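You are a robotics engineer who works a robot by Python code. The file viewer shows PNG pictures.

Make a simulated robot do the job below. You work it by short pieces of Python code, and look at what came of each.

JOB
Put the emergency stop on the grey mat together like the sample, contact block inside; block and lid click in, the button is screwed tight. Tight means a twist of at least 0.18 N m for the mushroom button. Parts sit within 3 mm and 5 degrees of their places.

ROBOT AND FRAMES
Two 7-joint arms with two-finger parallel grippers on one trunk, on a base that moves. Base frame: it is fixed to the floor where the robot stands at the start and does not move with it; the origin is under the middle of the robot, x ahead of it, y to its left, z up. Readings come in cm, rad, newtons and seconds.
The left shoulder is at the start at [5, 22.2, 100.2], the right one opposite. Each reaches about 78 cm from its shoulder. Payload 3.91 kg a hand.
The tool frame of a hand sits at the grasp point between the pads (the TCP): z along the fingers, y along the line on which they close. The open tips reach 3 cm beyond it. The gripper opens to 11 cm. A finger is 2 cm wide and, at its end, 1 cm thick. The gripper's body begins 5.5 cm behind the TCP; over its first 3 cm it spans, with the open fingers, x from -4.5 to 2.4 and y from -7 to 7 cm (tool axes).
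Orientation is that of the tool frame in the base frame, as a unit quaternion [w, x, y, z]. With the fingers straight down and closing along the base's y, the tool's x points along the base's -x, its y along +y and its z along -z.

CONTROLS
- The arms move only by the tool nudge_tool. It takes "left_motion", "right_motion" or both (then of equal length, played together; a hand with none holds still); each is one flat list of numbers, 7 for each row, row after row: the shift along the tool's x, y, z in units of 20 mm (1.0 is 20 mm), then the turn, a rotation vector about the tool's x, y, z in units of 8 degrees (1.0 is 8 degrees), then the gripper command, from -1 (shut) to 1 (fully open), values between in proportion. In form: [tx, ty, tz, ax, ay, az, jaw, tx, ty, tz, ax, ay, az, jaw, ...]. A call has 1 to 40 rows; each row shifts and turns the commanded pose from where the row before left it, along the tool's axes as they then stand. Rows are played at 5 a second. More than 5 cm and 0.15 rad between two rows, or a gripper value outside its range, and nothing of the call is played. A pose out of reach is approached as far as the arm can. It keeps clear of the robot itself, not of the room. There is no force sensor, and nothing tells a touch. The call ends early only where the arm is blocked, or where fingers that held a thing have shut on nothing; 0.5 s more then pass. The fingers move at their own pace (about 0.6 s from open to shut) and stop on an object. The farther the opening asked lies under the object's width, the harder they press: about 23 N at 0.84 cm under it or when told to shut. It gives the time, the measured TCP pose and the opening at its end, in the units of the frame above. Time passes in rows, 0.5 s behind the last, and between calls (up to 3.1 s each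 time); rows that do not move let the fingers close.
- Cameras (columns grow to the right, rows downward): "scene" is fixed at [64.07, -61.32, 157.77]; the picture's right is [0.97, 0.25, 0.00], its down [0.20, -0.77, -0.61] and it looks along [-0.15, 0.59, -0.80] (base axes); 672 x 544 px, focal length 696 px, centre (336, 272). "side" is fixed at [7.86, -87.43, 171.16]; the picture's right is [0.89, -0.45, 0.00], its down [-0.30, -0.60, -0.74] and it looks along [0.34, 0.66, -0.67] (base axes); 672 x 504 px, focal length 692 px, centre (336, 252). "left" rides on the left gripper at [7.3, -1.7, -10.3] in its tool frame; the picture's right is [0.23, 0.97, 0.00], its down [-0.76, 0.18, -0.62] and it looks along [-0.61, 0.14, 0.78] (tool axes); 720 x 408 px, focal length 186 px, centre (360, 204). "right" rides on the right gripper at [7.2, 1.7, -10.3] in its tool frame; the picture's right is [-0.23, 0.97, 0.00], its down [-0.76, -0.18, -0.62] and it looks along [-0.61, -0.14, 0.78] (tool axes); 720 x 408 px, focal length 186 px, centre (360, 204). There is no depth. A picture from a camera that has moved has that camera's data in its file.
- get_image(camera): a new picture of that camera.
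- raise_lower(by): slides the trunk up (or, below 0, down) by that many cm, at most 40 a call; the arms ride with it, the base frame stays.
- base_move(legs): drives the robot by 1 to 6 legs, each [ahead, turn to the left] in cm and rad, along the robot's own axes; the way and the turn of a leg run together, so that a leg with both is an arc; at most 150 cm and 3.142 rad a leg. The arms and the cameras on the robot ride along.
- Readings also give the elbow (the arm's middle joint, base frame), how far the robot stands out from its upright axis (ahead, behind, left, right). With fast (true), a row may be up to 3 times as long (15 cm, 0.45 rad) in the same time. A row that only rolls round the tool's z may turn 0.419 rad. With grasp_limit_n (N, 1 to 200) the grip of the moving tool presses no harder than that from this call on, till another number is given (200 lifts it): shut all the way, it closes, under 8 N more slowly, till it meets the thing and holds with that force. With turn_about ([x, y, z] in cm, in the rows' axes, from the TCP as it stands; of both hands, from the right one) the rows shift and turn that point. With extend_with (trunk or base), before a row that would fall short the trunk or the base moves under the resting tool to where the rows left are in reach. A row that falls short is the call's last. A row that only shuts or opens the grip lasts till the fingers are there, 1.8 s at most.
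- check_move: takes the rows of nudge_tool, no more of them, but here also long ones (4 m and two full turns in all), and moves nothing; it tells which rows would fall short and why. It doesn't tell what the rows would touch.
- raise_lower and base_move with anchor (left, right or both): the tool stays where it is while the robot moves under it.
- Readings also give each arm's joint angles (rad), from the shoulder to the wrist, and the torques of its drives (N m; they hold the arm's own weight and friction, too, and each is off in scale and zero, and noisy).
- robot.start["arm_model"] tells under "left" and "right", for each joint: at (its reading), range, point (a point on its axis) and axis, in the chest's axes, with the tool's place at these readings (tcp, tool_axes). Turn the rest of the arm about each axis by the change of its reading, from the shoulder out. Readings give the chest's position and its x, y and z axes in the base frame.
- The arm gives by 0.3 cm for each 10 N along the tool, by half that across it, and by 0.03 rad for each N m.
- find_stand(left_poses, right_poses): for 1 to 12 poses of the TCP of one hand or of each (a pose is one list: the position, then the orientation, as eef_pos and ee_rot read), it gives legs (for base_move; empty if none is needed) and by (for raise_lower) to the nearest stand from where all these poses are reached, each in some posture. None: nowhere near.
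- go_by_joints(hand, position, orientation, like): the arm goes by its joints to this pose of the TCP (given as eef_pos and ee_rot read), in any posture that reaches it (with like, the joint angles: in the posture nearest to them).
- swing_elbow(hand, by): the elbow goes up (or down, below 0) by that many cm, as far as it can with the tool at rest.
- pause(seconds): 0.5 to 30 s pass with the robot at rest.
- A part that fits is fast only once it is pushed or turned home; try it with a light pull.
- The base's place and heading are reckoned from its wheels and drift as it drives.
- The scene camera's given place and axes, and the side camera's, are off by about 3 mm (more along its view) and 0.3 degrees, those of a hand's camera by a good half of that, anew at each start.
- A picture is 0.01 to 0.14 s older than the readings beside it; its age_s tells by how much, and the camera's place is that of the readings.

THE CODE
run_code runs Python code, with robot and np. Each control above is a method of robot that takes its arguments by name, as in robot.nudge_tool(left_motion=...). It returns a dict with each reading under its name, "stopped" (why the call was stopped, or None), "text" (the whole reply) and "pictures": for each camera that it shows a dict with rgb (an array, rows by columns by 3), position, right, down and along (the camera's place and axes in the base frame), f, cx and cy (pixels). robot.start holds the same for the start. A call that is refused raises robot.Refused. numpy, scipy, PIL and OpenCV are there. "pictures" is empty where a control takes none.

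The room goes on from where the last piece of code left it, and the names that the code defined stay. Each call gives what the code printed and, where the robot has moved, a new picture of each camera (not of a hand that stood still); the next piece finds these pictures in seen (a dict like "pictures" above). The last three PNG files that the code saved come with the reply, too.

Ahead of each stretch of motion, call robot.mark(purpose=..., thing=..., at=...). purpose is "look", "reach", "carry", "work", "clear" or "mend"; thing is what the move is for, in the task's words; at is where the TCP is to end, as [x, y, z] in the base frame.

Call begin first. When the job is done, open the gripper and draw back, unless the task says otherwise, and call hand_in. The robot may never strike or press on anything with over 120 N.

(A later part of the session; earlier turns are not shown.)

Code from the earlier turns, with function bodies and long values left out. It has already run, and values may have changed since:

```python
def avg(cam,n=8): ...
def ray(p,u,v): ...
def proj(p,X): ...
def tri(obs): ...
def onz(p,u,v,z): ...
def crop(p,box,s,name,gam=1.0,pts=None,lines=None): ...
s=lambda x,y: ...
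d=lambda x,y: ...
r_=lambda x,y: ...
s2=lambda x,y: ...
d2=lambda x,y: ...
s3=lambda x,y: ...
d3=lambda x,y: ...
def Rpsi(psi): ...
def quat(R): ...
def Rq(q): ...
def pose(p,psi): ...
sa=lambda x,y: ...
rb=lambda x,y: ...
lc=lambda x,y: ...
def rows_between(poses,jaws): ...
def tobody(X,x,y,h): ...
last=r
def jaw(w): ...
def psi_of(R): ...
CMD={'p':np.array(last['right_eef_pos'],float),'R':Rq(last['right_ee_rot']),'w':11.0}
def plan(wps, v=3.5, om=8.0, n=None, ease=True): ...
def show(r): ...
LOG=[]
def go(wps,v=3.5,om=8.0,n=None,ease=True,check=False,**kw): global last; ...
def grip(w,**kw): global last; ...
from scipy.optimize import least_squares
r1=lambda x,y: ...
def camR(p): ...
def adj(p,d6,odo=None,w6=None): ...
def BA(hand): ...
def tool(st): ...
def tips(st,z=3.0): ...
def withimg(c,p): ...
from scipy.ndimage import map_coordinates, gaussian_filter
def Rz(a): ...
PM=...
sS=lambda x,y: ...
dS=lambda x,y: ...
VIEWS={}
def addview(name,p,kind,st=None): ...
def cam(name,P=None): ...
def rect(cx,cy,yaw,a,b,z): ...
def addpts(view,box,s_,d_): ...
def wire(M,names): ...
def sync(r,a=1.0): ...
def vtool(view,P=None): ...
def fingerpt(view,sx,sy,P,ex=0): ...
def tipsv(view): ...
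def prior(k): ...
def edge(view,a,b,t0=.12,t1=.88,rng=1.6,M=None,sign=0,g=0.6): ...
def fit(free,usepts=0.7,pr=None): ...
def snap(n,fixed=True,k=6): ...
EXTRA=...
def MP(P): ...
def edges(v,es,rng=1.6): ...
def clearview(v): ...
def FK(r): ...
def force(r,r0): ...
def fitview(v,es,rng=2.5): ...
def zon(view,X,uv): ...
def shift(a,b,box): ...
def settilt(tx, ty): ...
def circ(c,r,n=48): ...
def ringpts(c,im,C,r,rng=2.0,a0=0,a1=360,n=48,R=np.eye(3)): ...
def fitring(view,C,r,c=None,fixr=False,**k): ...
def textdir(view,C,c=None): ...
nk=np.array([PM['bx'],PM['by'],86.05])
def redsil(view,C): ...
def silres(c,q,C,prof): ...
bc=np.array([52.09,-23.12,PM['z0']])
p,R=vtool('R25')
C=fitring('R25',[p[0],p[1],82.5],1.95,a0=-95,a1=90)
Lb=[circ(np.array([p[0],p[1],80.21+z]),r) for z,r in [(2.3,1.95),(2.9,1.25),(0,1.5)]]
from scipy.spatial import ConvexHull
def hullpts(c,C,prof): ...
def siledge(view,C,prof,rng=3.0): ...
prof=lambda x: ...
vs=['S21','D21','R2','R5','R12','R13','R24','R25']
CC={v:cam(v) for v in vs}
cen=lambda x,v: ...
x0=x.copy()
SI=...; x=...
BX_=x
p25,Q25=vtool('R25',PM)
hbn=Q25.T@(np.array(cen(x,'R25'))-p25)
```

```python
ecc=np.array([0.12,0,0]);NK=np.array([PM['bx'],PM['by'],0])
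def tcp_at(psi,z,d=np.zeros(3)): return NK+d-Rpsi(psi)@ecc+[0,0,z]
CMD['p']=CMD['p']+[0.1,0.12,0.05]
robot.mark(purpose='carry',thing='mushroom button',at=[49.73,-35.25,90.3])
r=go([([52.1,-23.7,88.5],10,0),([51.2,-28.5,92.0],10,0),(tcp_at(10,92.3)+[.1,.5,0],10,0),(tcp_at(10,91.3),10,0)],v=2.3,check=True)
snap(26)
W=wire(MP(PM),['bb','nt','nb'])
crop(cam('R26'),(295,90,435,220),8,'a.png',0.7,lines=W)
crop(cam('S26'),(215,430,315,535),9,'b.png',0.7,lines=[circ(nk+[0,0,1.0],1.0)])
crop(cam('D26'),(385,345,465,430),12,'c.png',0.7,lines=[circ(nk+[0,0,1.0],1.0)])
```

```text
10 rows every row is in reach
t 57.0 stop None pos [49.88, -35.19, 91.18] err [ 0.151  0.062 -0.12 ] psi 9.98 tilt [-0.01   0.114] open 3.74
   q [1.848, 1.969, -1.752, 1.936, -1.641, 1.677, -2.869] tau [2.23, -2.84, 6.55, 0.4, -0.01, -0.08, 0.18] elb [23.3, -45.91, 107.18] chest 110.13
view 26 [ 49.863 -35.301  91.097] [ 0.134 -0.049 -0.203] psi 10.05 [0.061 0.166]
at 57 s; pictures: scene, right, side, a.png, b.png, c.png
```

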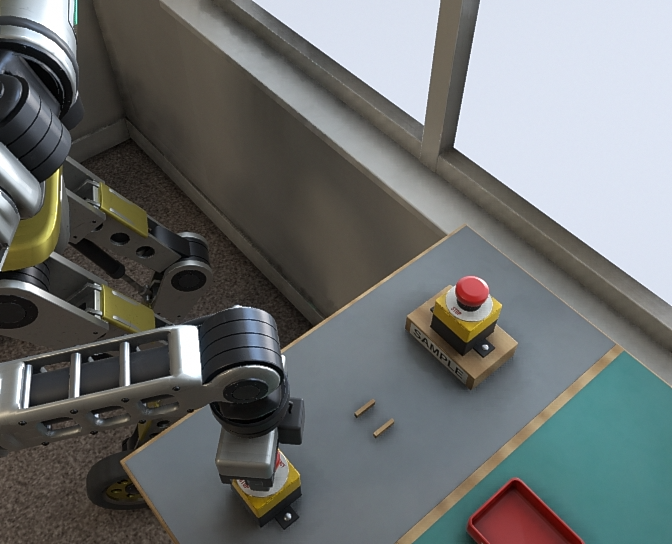

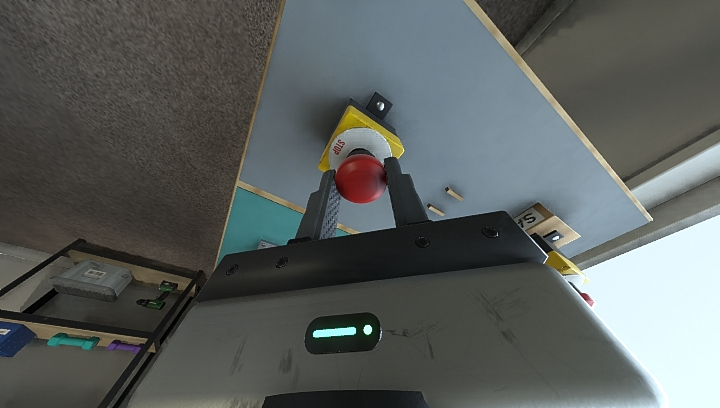

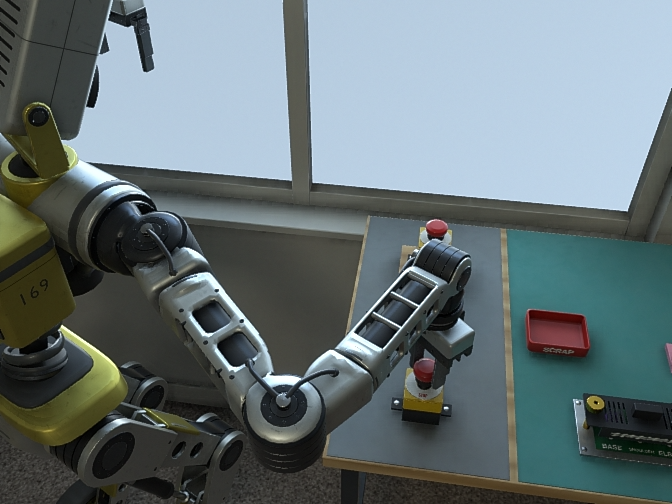

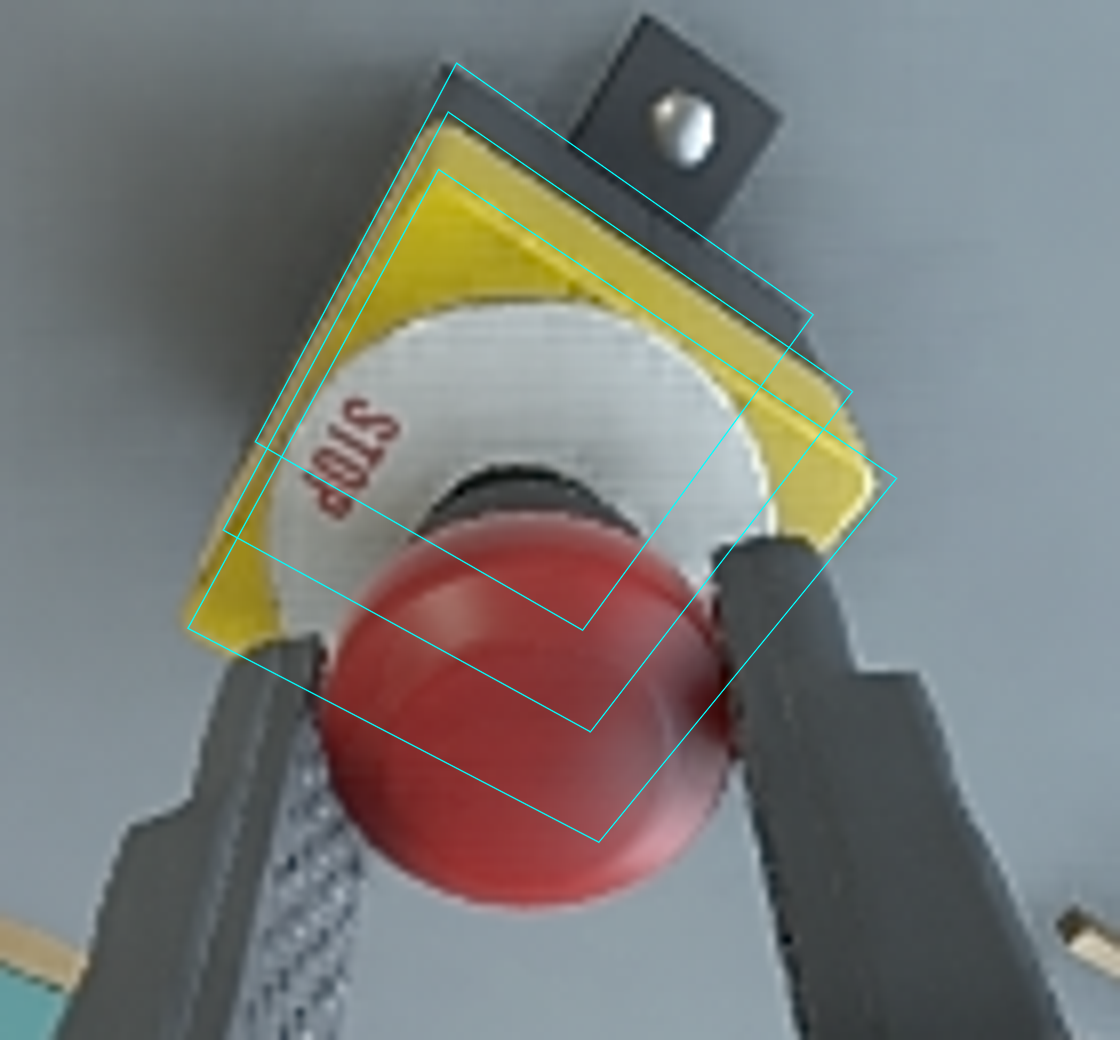

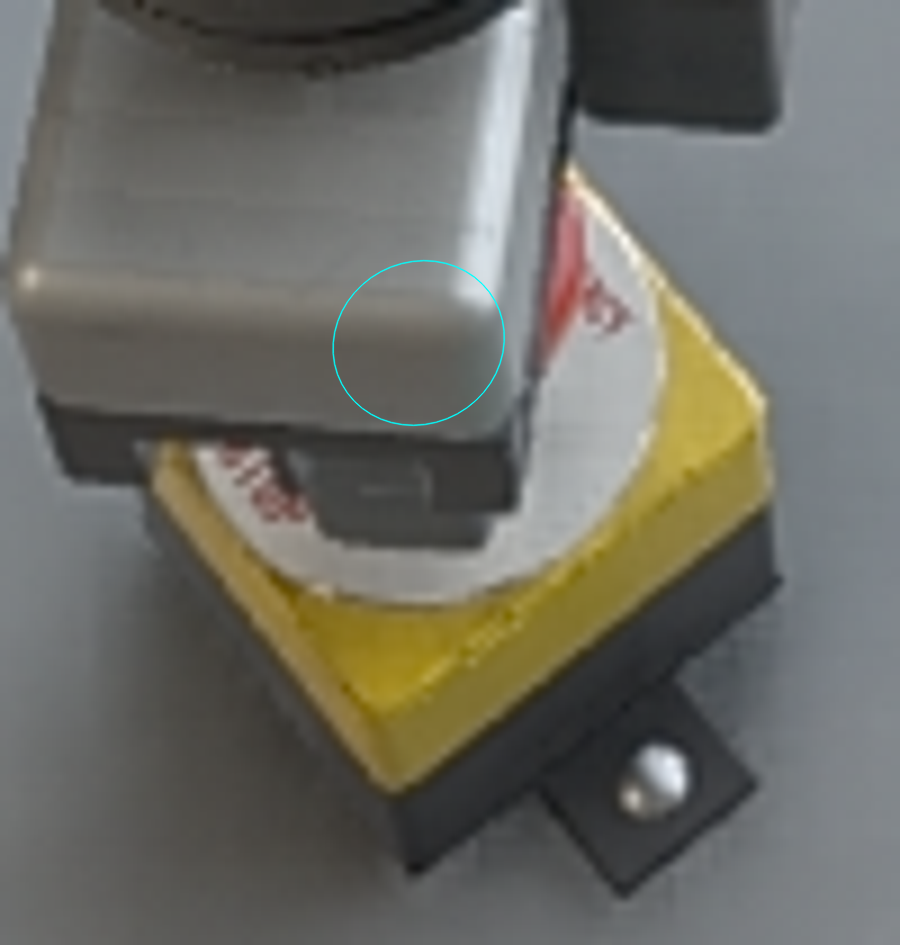

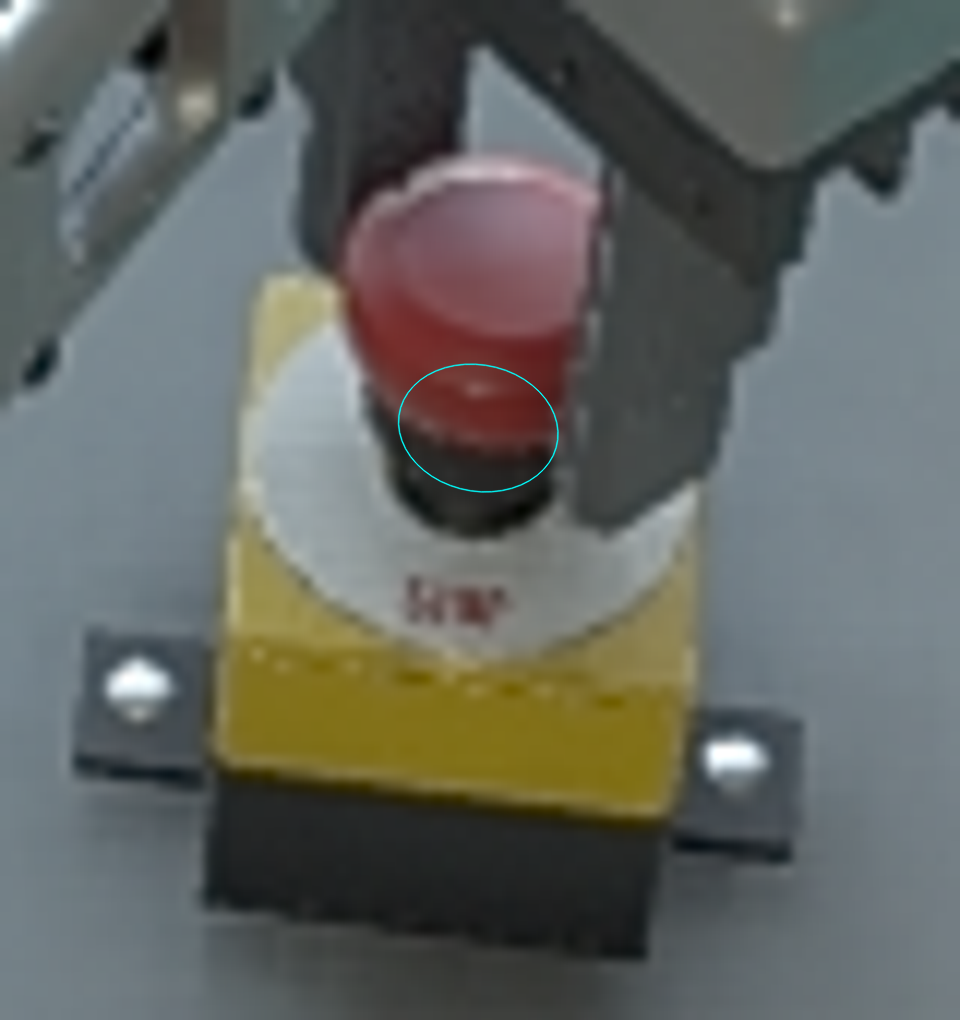

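```python
p,R=fitview('R26',['bb0 bb3 0.03 0.25','bb0 bb3 0.75 0.95','nb0 nb3','nb3 nb2 0.1 0.8','nt0 nt1 0.06 0.17','nt2 nt1 0.03 0.09'],2.5)
x=BX_;SIv=siledge('D26',p+R@hbn,prof(x));c=cam('D26');SIv=SIv[SIv[:,0]<385+540/12]
so=least_squares(lambda y:silres(c,SIv,[y[0],y[1],(p+R@hbn)[2]],prof(x)),(p+R@hbn)[:2],loss='soft_l1',f_scale=.3);print('side says',so.x,'hand says',p+R@hbn)
d=tcp_at(10,0)[:2]-p[:2];print('need',d)
CMD['p']=np.array([p[0],p[1],91.16]);settilt(0.02,.1)
free=last
r=go([(tcp_at(10,90.95),10,0),(tcp_at(10,90.2),10,0)],v=0.3,n=4);print('F',force(r,free))
snap(27)
crop(cam('D27'),(385,345,465,430),12,'c.png',0.7)
```

```text
cost 188.7 
cost 176.7 
R26 [ 49.882 -35.188  91.073] psi 10.07 [0.084 0.211]
side says [ 49.687 -35.21 ] hand says [ 49.739 -35.181  87.209]
need [-0.154 -0.064]
t 58.1 stop None pos [49.7, -35.46, 90.43] err [-0.029 -0.208  0.23 ] psi 9.98 tilt [0.447 0.154] open 3.74
   q [1.838, 1.984, -1.761, 1.944, -1.649, 1.648, -2.875] tau [0.31, -0.92, 2.8, 0.11, 0.29, 0.81, 0.12] elb [22.62, -46.04, 107.0] chest 110.24
F [-4.721 -0.595 -9.174]
view 27 [ 49.673 -35.381  90.532] [-0.056 -0.129  0.332] psi 10.13 [0.561 0.104]
at 58 s; pictures: scene, right, side, c.png
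```

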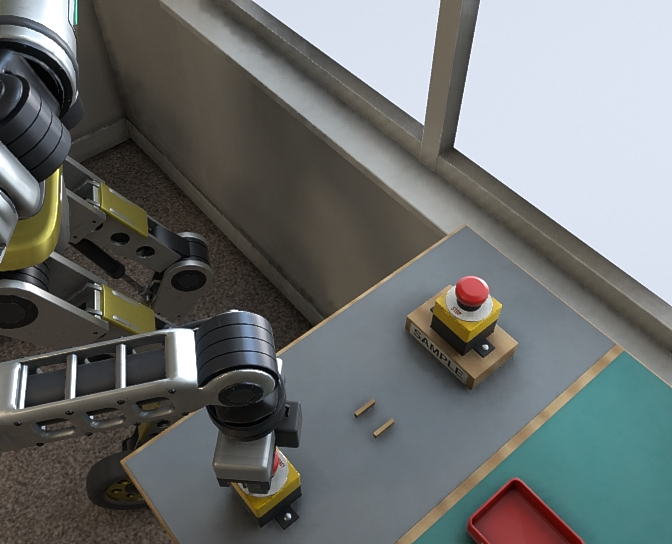

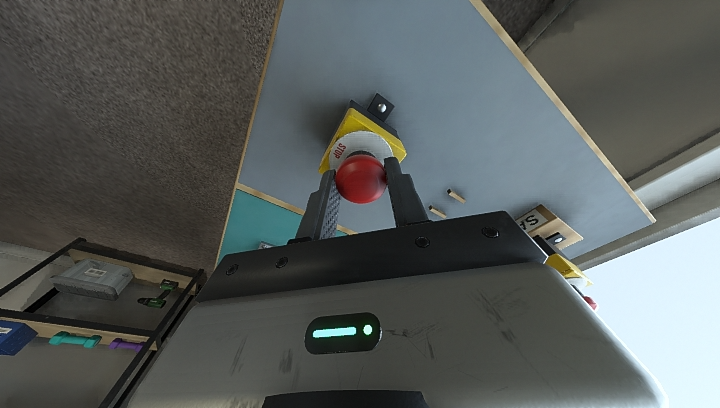

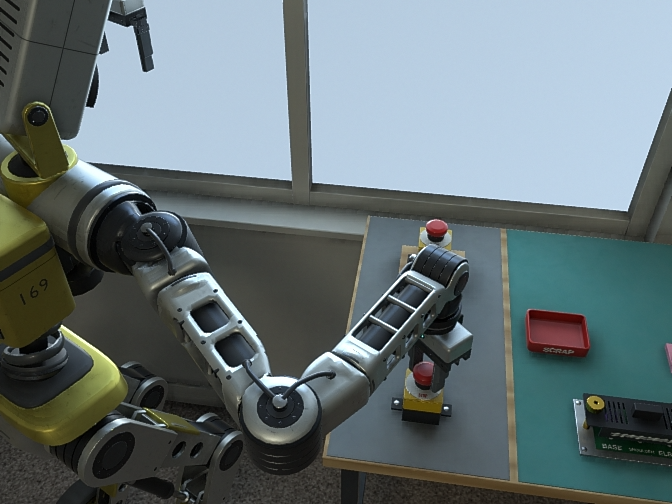

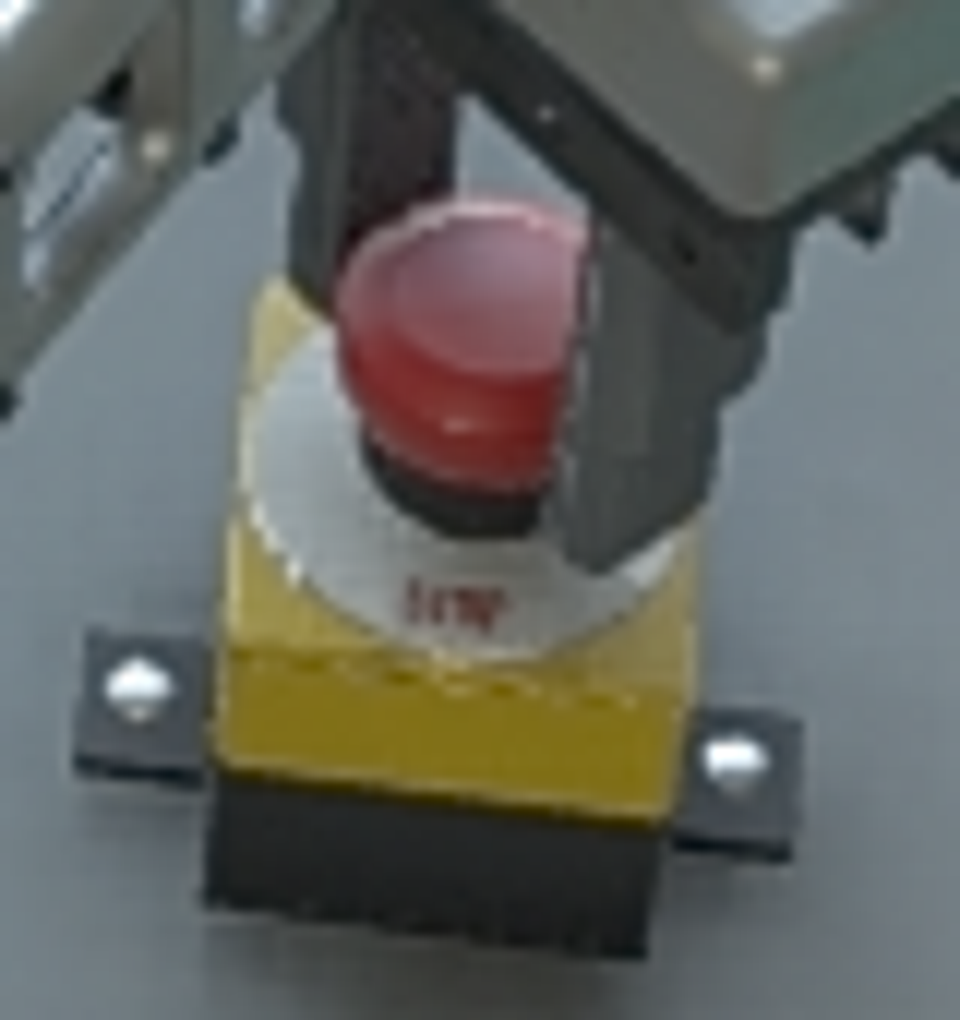

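```python
robot.mark(purpose='work',thing='mushroom button',at=[49.61,-35.27,90.2])
tau0=np.mean([r['right_joint torques'][6] for r in LOG]);print('tau7 zero',tau0,np.std([r['right_joint torques'][6] for r in LOG]))
dxy=np.array([0.07,0.03,0])
def turn(psi1,z1,om=8.4,ease=True):
    n=max(2,int(abs(psi1-CMD['psi'])/20));ps=np.linspace(CMD['psi'],psi1,n+1)[1:];zs=np.linspace(CMD['p'][2],z1,n+1)[1:]
    r=go([(tcp_at(a,z,dxy),a,0) for a,z in zip(ps,zs)],om=om,check=True,ease=ease)
    if r: print('F',force(r,free),'twist %.2f'%(r['right_joint torques'][6]-tau0))
    return r
r=turn(-125,90.15)
snap(28)
crop(cam('D28'),(385,345,465,430),12,'c.png',0.7)
crop(cam('R28'),(295,90,435,220),8,'a.png',0.7)
```

```text
tau7 zero 0.18575757575757576 0.04773857490035693
19 rows every row is in reach
t 62.2 stop None pos [49.44, -35.39, 90.45] err [-0.172 -0.049  0.3  ] psi -124.46 tilt [ 0.566 -0.091] open 3.74
   q [1.918, 1.998, -1.819, 1.95, -1.679, 1.679, -0.531] tau [0.67, -2.58, 4.33, 0.92, 0.22, 0.07, 0.17] elb [22.64, -45.88, 106.29] chest 110.37
F [-1.185  1.006 -6.58 ] twist -0.02
view 28 [ 49.452 -35.396  90.5  ] [-0.16  -0.055  0.35 ] psi -124.43 [0.38  0.156]
at 62 s; pictures: scene, right, side, c.png, a.png
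```

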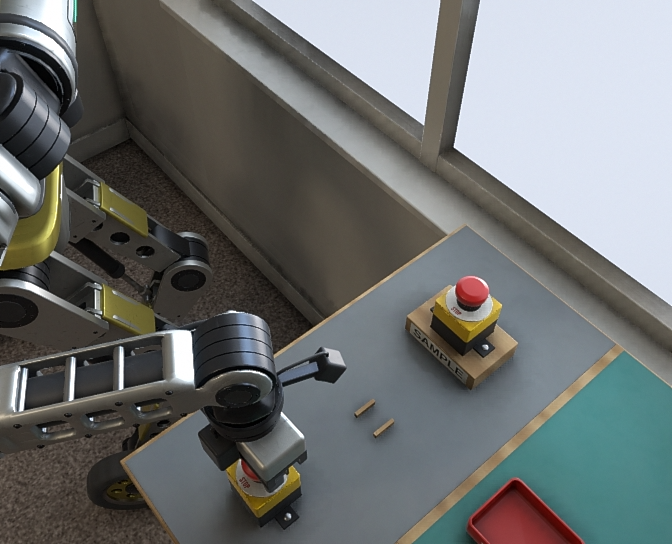

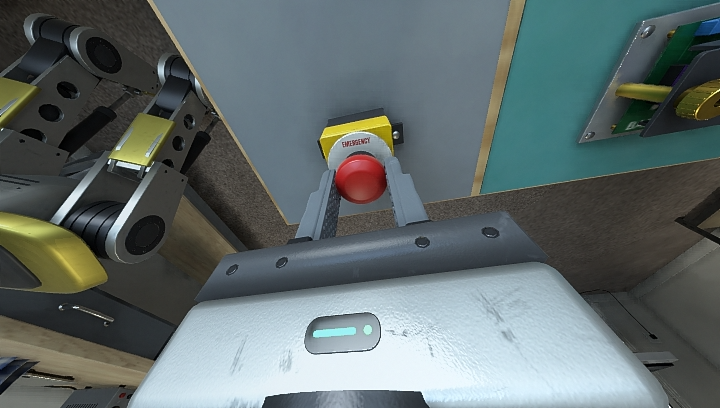

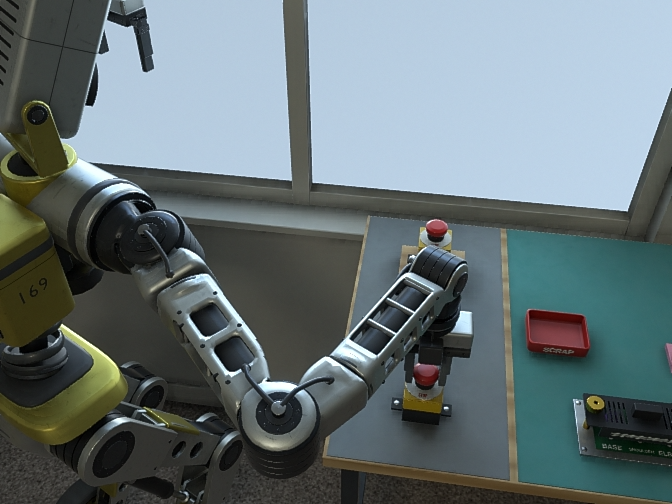

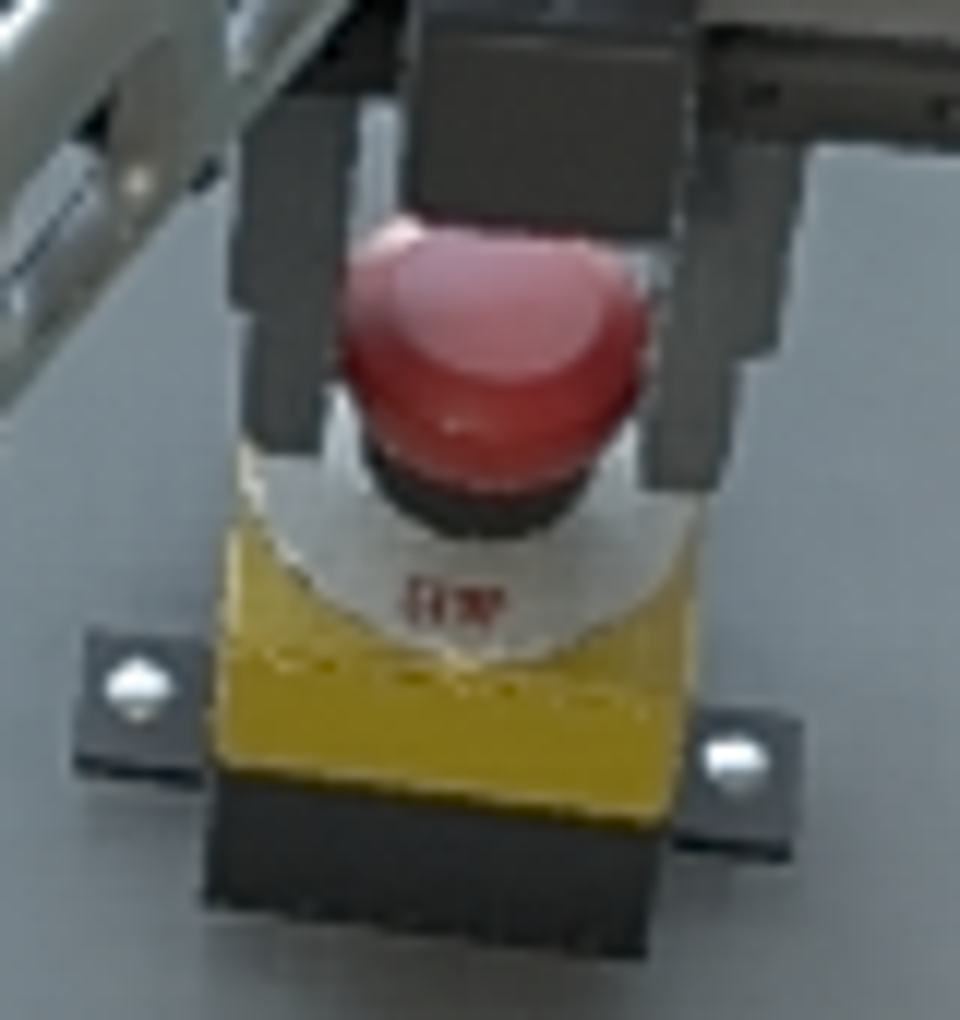

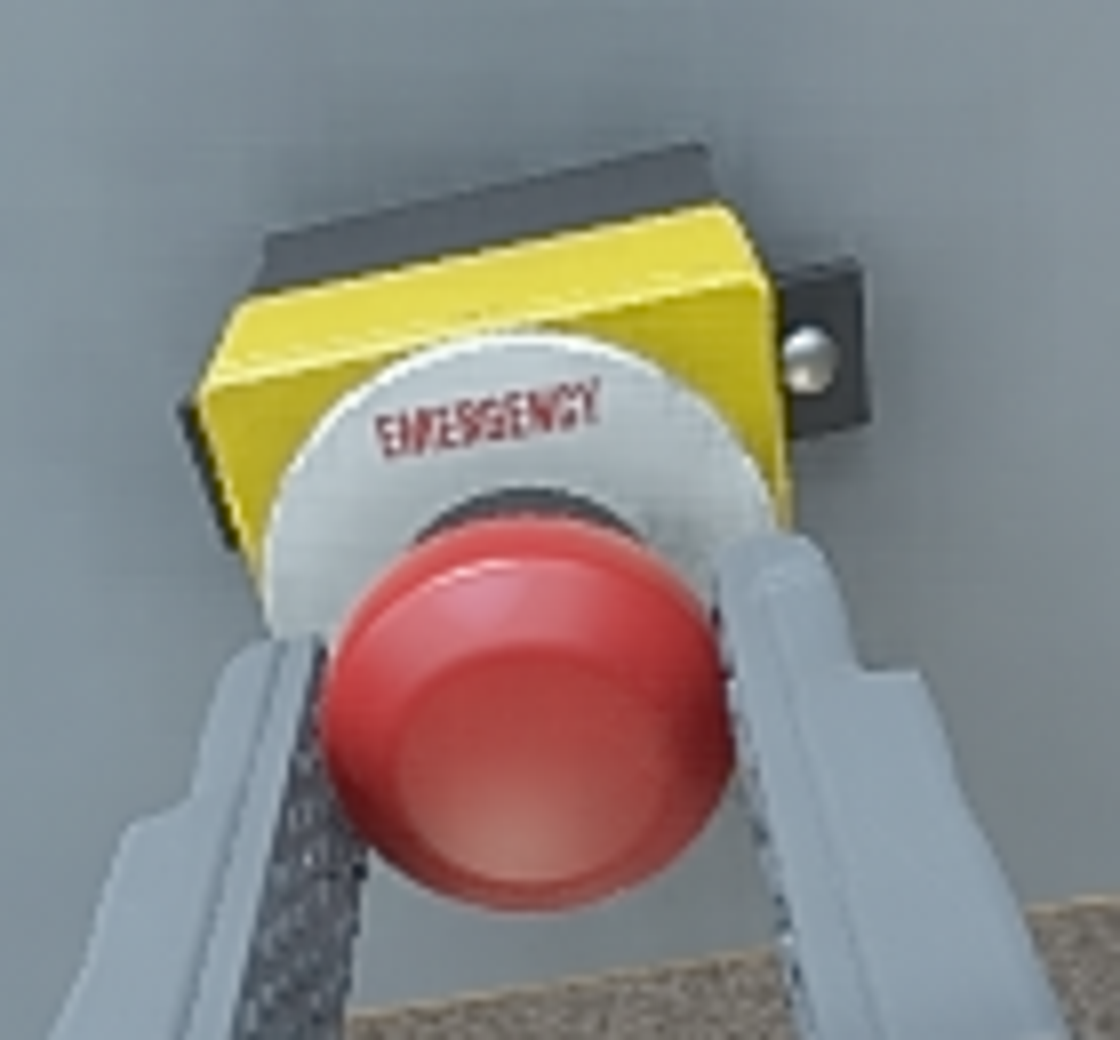

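```python
dxy=np.array([0.03,0.0,0])
r=turn(-240,90.1)
snap(29)
def btnz(view,z0=86.5,lim=None):
    x=BX_;C=np.array([NK[0],NK[1],z0]);c=cam(view);q=siledge(view,C,prof(x));q0=proj(c,C+[0,0,2.2])
    if lim: q=q[lim(q-q0)]
    so=least_squares(lambda y:silres(c,q,[C[0],C[1],y[0]],prof(x)),[z0],loss='soft_l1',f_scale=.3);return round(so.x[0],3),len(q)
low=lambda d:(d[:,1]>3)&(abs(d[:,0])<5)
print([btnz(v,lim=low) for v in ['D27','D28','D29']])
crop(cam('D29'),(385,345,465,430),12,'c.png',0.7)
crop(cam('R29'),(295,90,435,220),8,'a.png',0.7)
```

```text
16 rows every row is in reach
t 65.8 stop None pos [49.42, -35.24, 90.43] err [-0.161 -0.071  0.33 ] psi 120.25 tilt [0.015 0.256] open 3.74
   q [1.97, 1.997, -1.855, 1.948, -1.686, 1.703, 1.485] tau [1.6, -3.62, 4.98, 0.13, -0.11, -0.02, 0.16] elb [22.87, -45.6, 105.72] chest 110.35
F [ 0.116 -0.316 -4.239] twist -0.03
view 29 [ 49.639 -35.175  90.462] [ 0.058 -0.007  0.362] psi 120.22 [0.154 0.388]
[(np.float64(86.504), 12), (np.float64(86.463), 12), (np.float64(86.383), 7)]
at 66 s; pictures: scene, right, side, c.png, a.png
```

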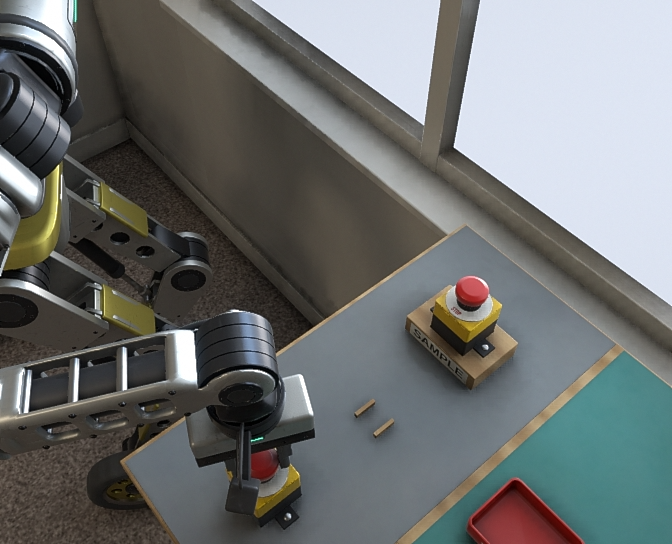

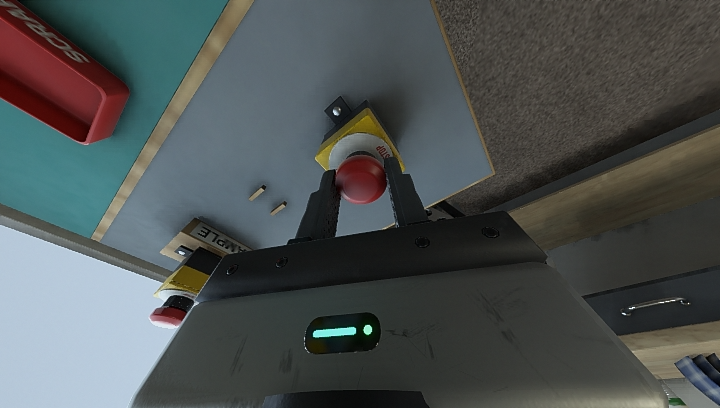

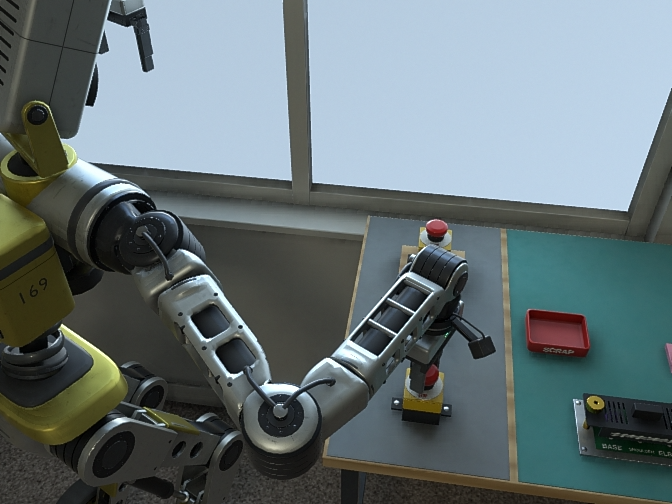

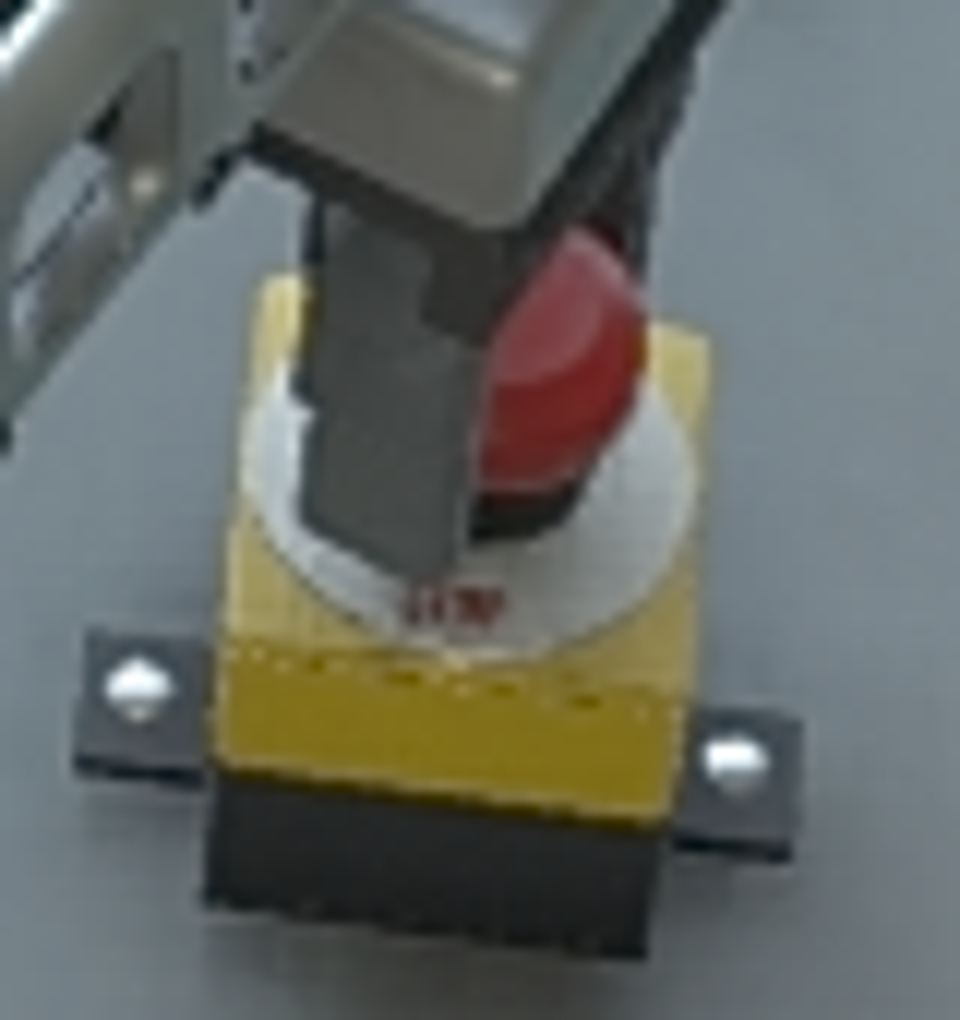

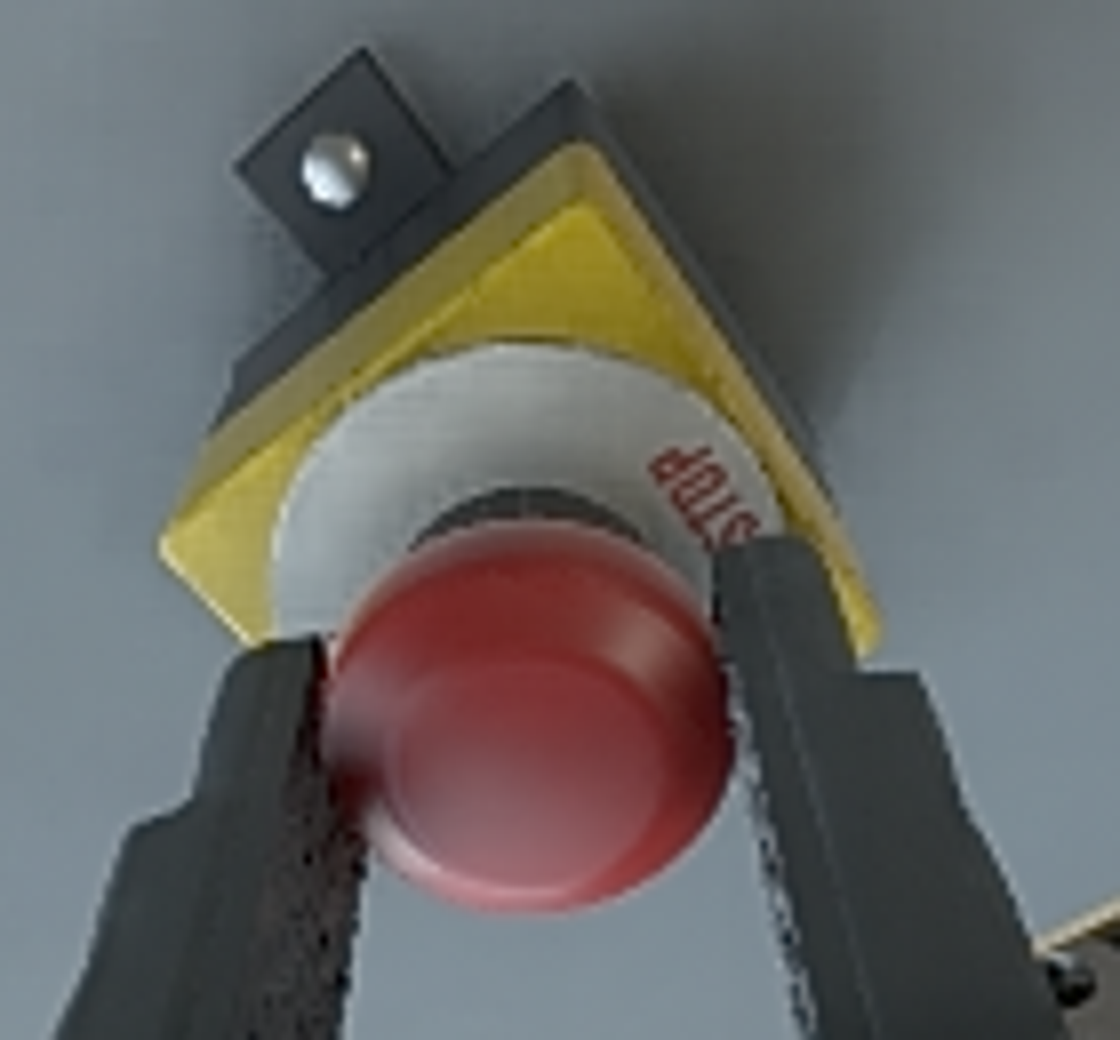

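```python
r=turn(-322,90.05)
snap(30)
print([btnz(v,lim=low) for v in ['D27','D28','D29','D30']])
crop(cam('D30'),(385,345,465,430),12,'c.png',0.7)
crop(cam('R30'),(295,90,435,220),8,'a.png',0.7)
```

```text
12 rows every row is in reach
t 68.7 stop None pos [49.71, -35.22, 90.44] err [-0.025 -0.021  0.39 ] psi 38.17 tilt [0.217 0.075] open 3.74
   q [2.0, 1.997, -1.874, 1.946, -1.702, 1.714, 2.916] tau [1.27, -3.83, 4.67, 0.1, 0.03, 0.29, 0.22] elb [22.97, -45.62, 105.55] chest 110.28
F [-1.58  -0.332 -3.954] twist 0.03
view 30 [ 49.59  -35.227  90.43 ] [-0.146 -0.029  0.38 ] psi 38.21 [ 0.212 -0.275]
[(np.float64(86.504), 12), (np.float64(86.463), 12), (np.float64(86.383), 7), (np.float64(86.297), 11)]
at 69 s; pictures: scene, right, side, c.png, a.png
```

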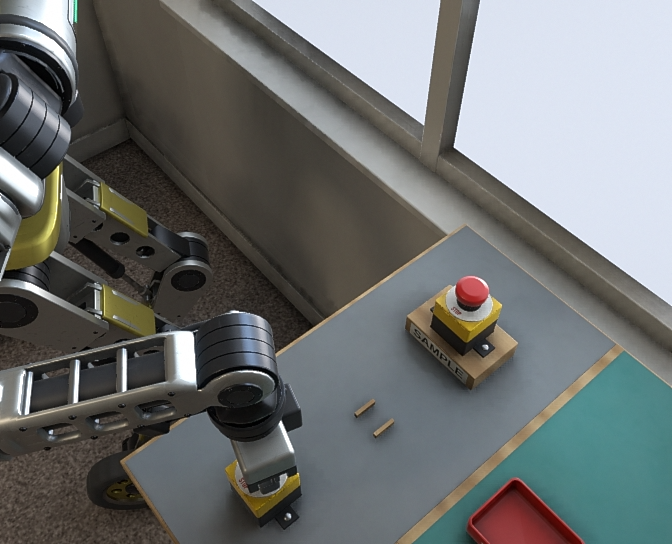

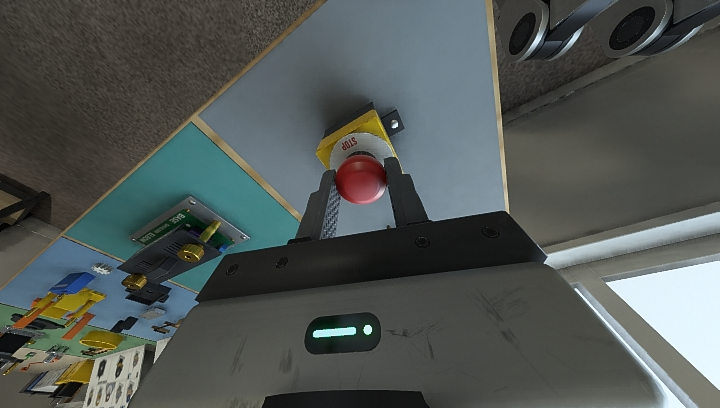

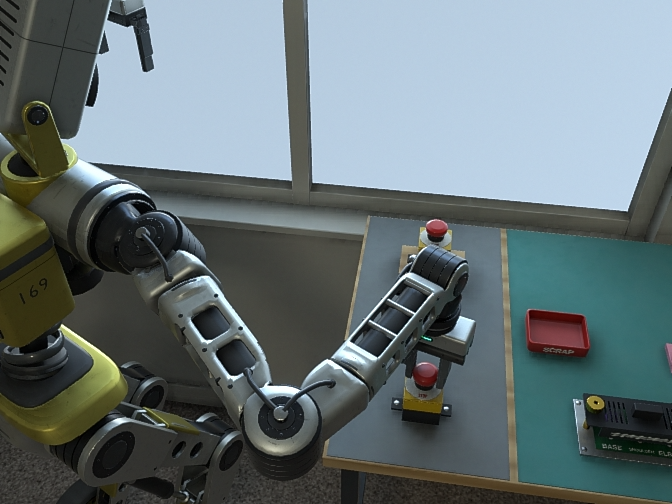

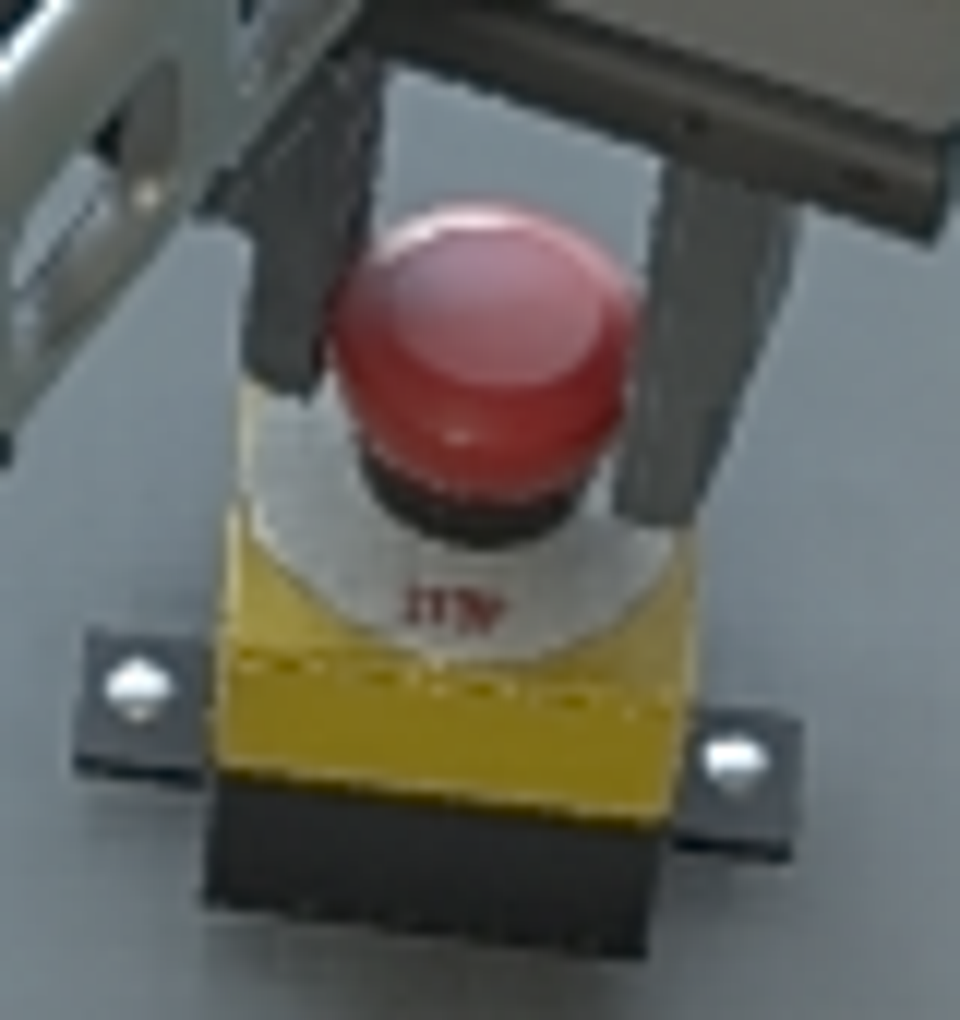

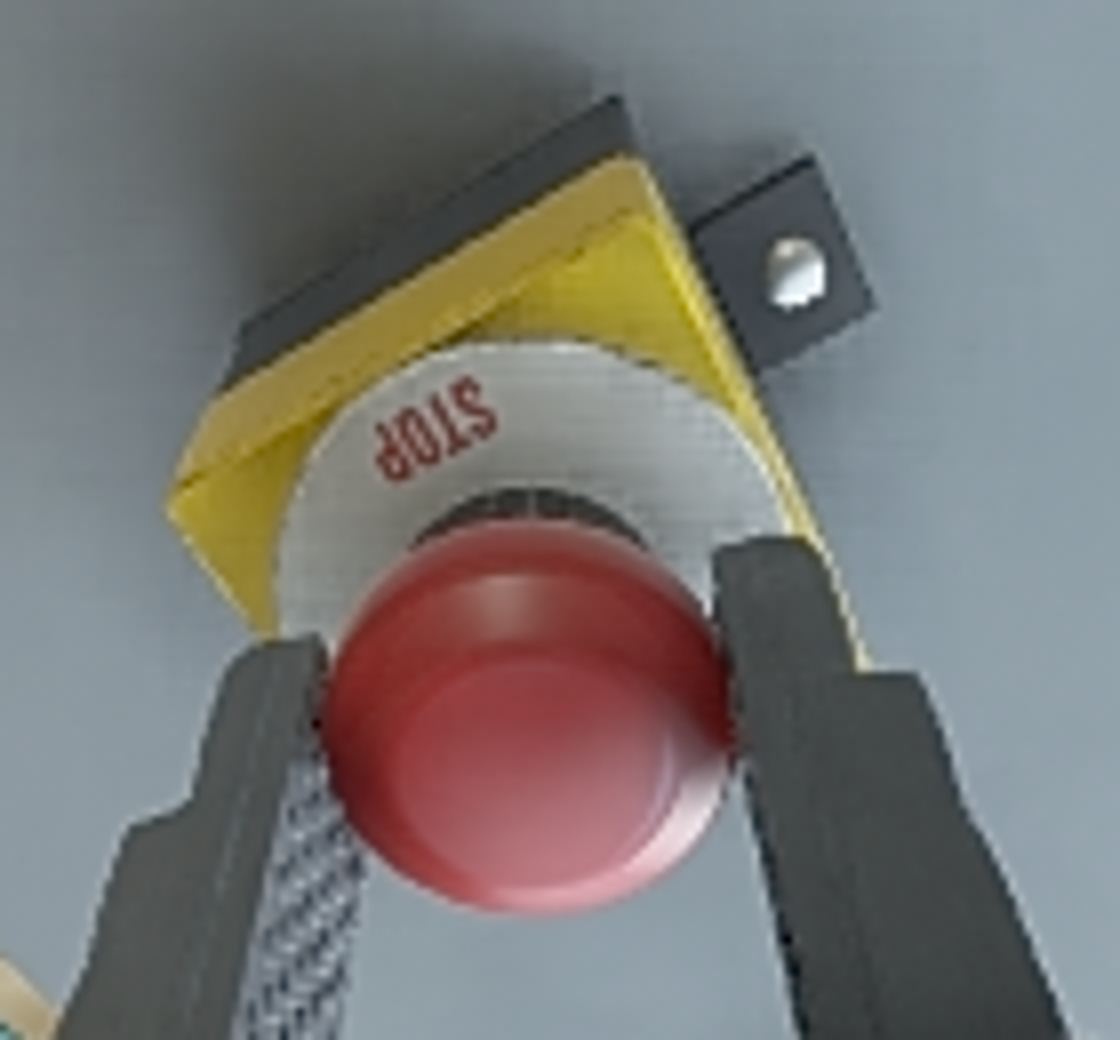

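```python
grip(5.2)
ecc=np.zeros(3); dxy=np.array([0.07,0.02,0])
rows1,Q=plan([(tcp_at(-314,90.05,dxy),-314,5.2)],n=1,ease=False)
CMD.update(p=Q[-1,:3].copy(),psi=Q[-1,3],R=Rpsi(Q[-1,3]))
rows2,Q=plan([(CMD['p'].copy(),-20,5.2)],om=23)
print(len(rows1)//7,len(rows2)//7,robot.check_move(right_motion=rows1+rows2)['text'])
r=robot.nudge_tool(right_motion=rows1+rows2);CMD.update(p=Q[-1,:3].copy(),psi=Q[-1,3],R=Rpsi(Q[-1,3]));last=r;LOG.append(r);show(r);free=r
snap(31)
p,R=vtool('R31');x=BX_;C=np.array([p[0],p[1],86.45]);c=cam('R31')
for it in range(2):
    q=siledge('R31',C,prof(x));C=least_squares(lambda y:np.r_[silres(c,q,y,prof(x)),(y[2]-86.45)*5],C,loss='soft_l1',f_scale=.3).x
print('button',C,'rel',C-p)
crop(cam('R31'),(295,90,435,220),8,'a.png',0.7)
crop(cam('D31'),(385,345,465,430),12,'c.png',0.7)
```

```text
t 69.2 stop None pos [49.54, -35.4, 90.27] err [-0.195 -0.201  0.22 ] psi 38.07 tilt [0.213 0.437] open 5.25
   q [2.0, 2.002, -1.874, 1.946, -1.696, 1.714, 2.915] tau [2.68, -4.96, 6.21, 0.35, 0.15, 0.01, 0.1] elb [22.89, -45.48, 105.32] chest 110.27
1 15 every row is in reach
t 72.8 stop None pos [49.59, -35.48, 90.19] err [-0.091 -0.227  0.14 ] psi -19.70 tilt [0.059 0.339] open 5.25
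   q [1.861, 1.988, -1.792, 1.944, -1.658, 1.649, -2.358] tau [2.11, -2.93, 6.35, 0.51, 0.06, -0.09, 0.18] elb [22.74, -45.92, 107.13] chest 110.39
view 31 [ 49.633 -35.191  90.203] [-0.048  0.061  0.153] psi -19.55 [0.089 0.234]
button [ 49.631 -35.086  86.567] rel [-0.001  0.105 -3.636]
at 73 s; pictures: scene, right, side, a.png, c.png
```

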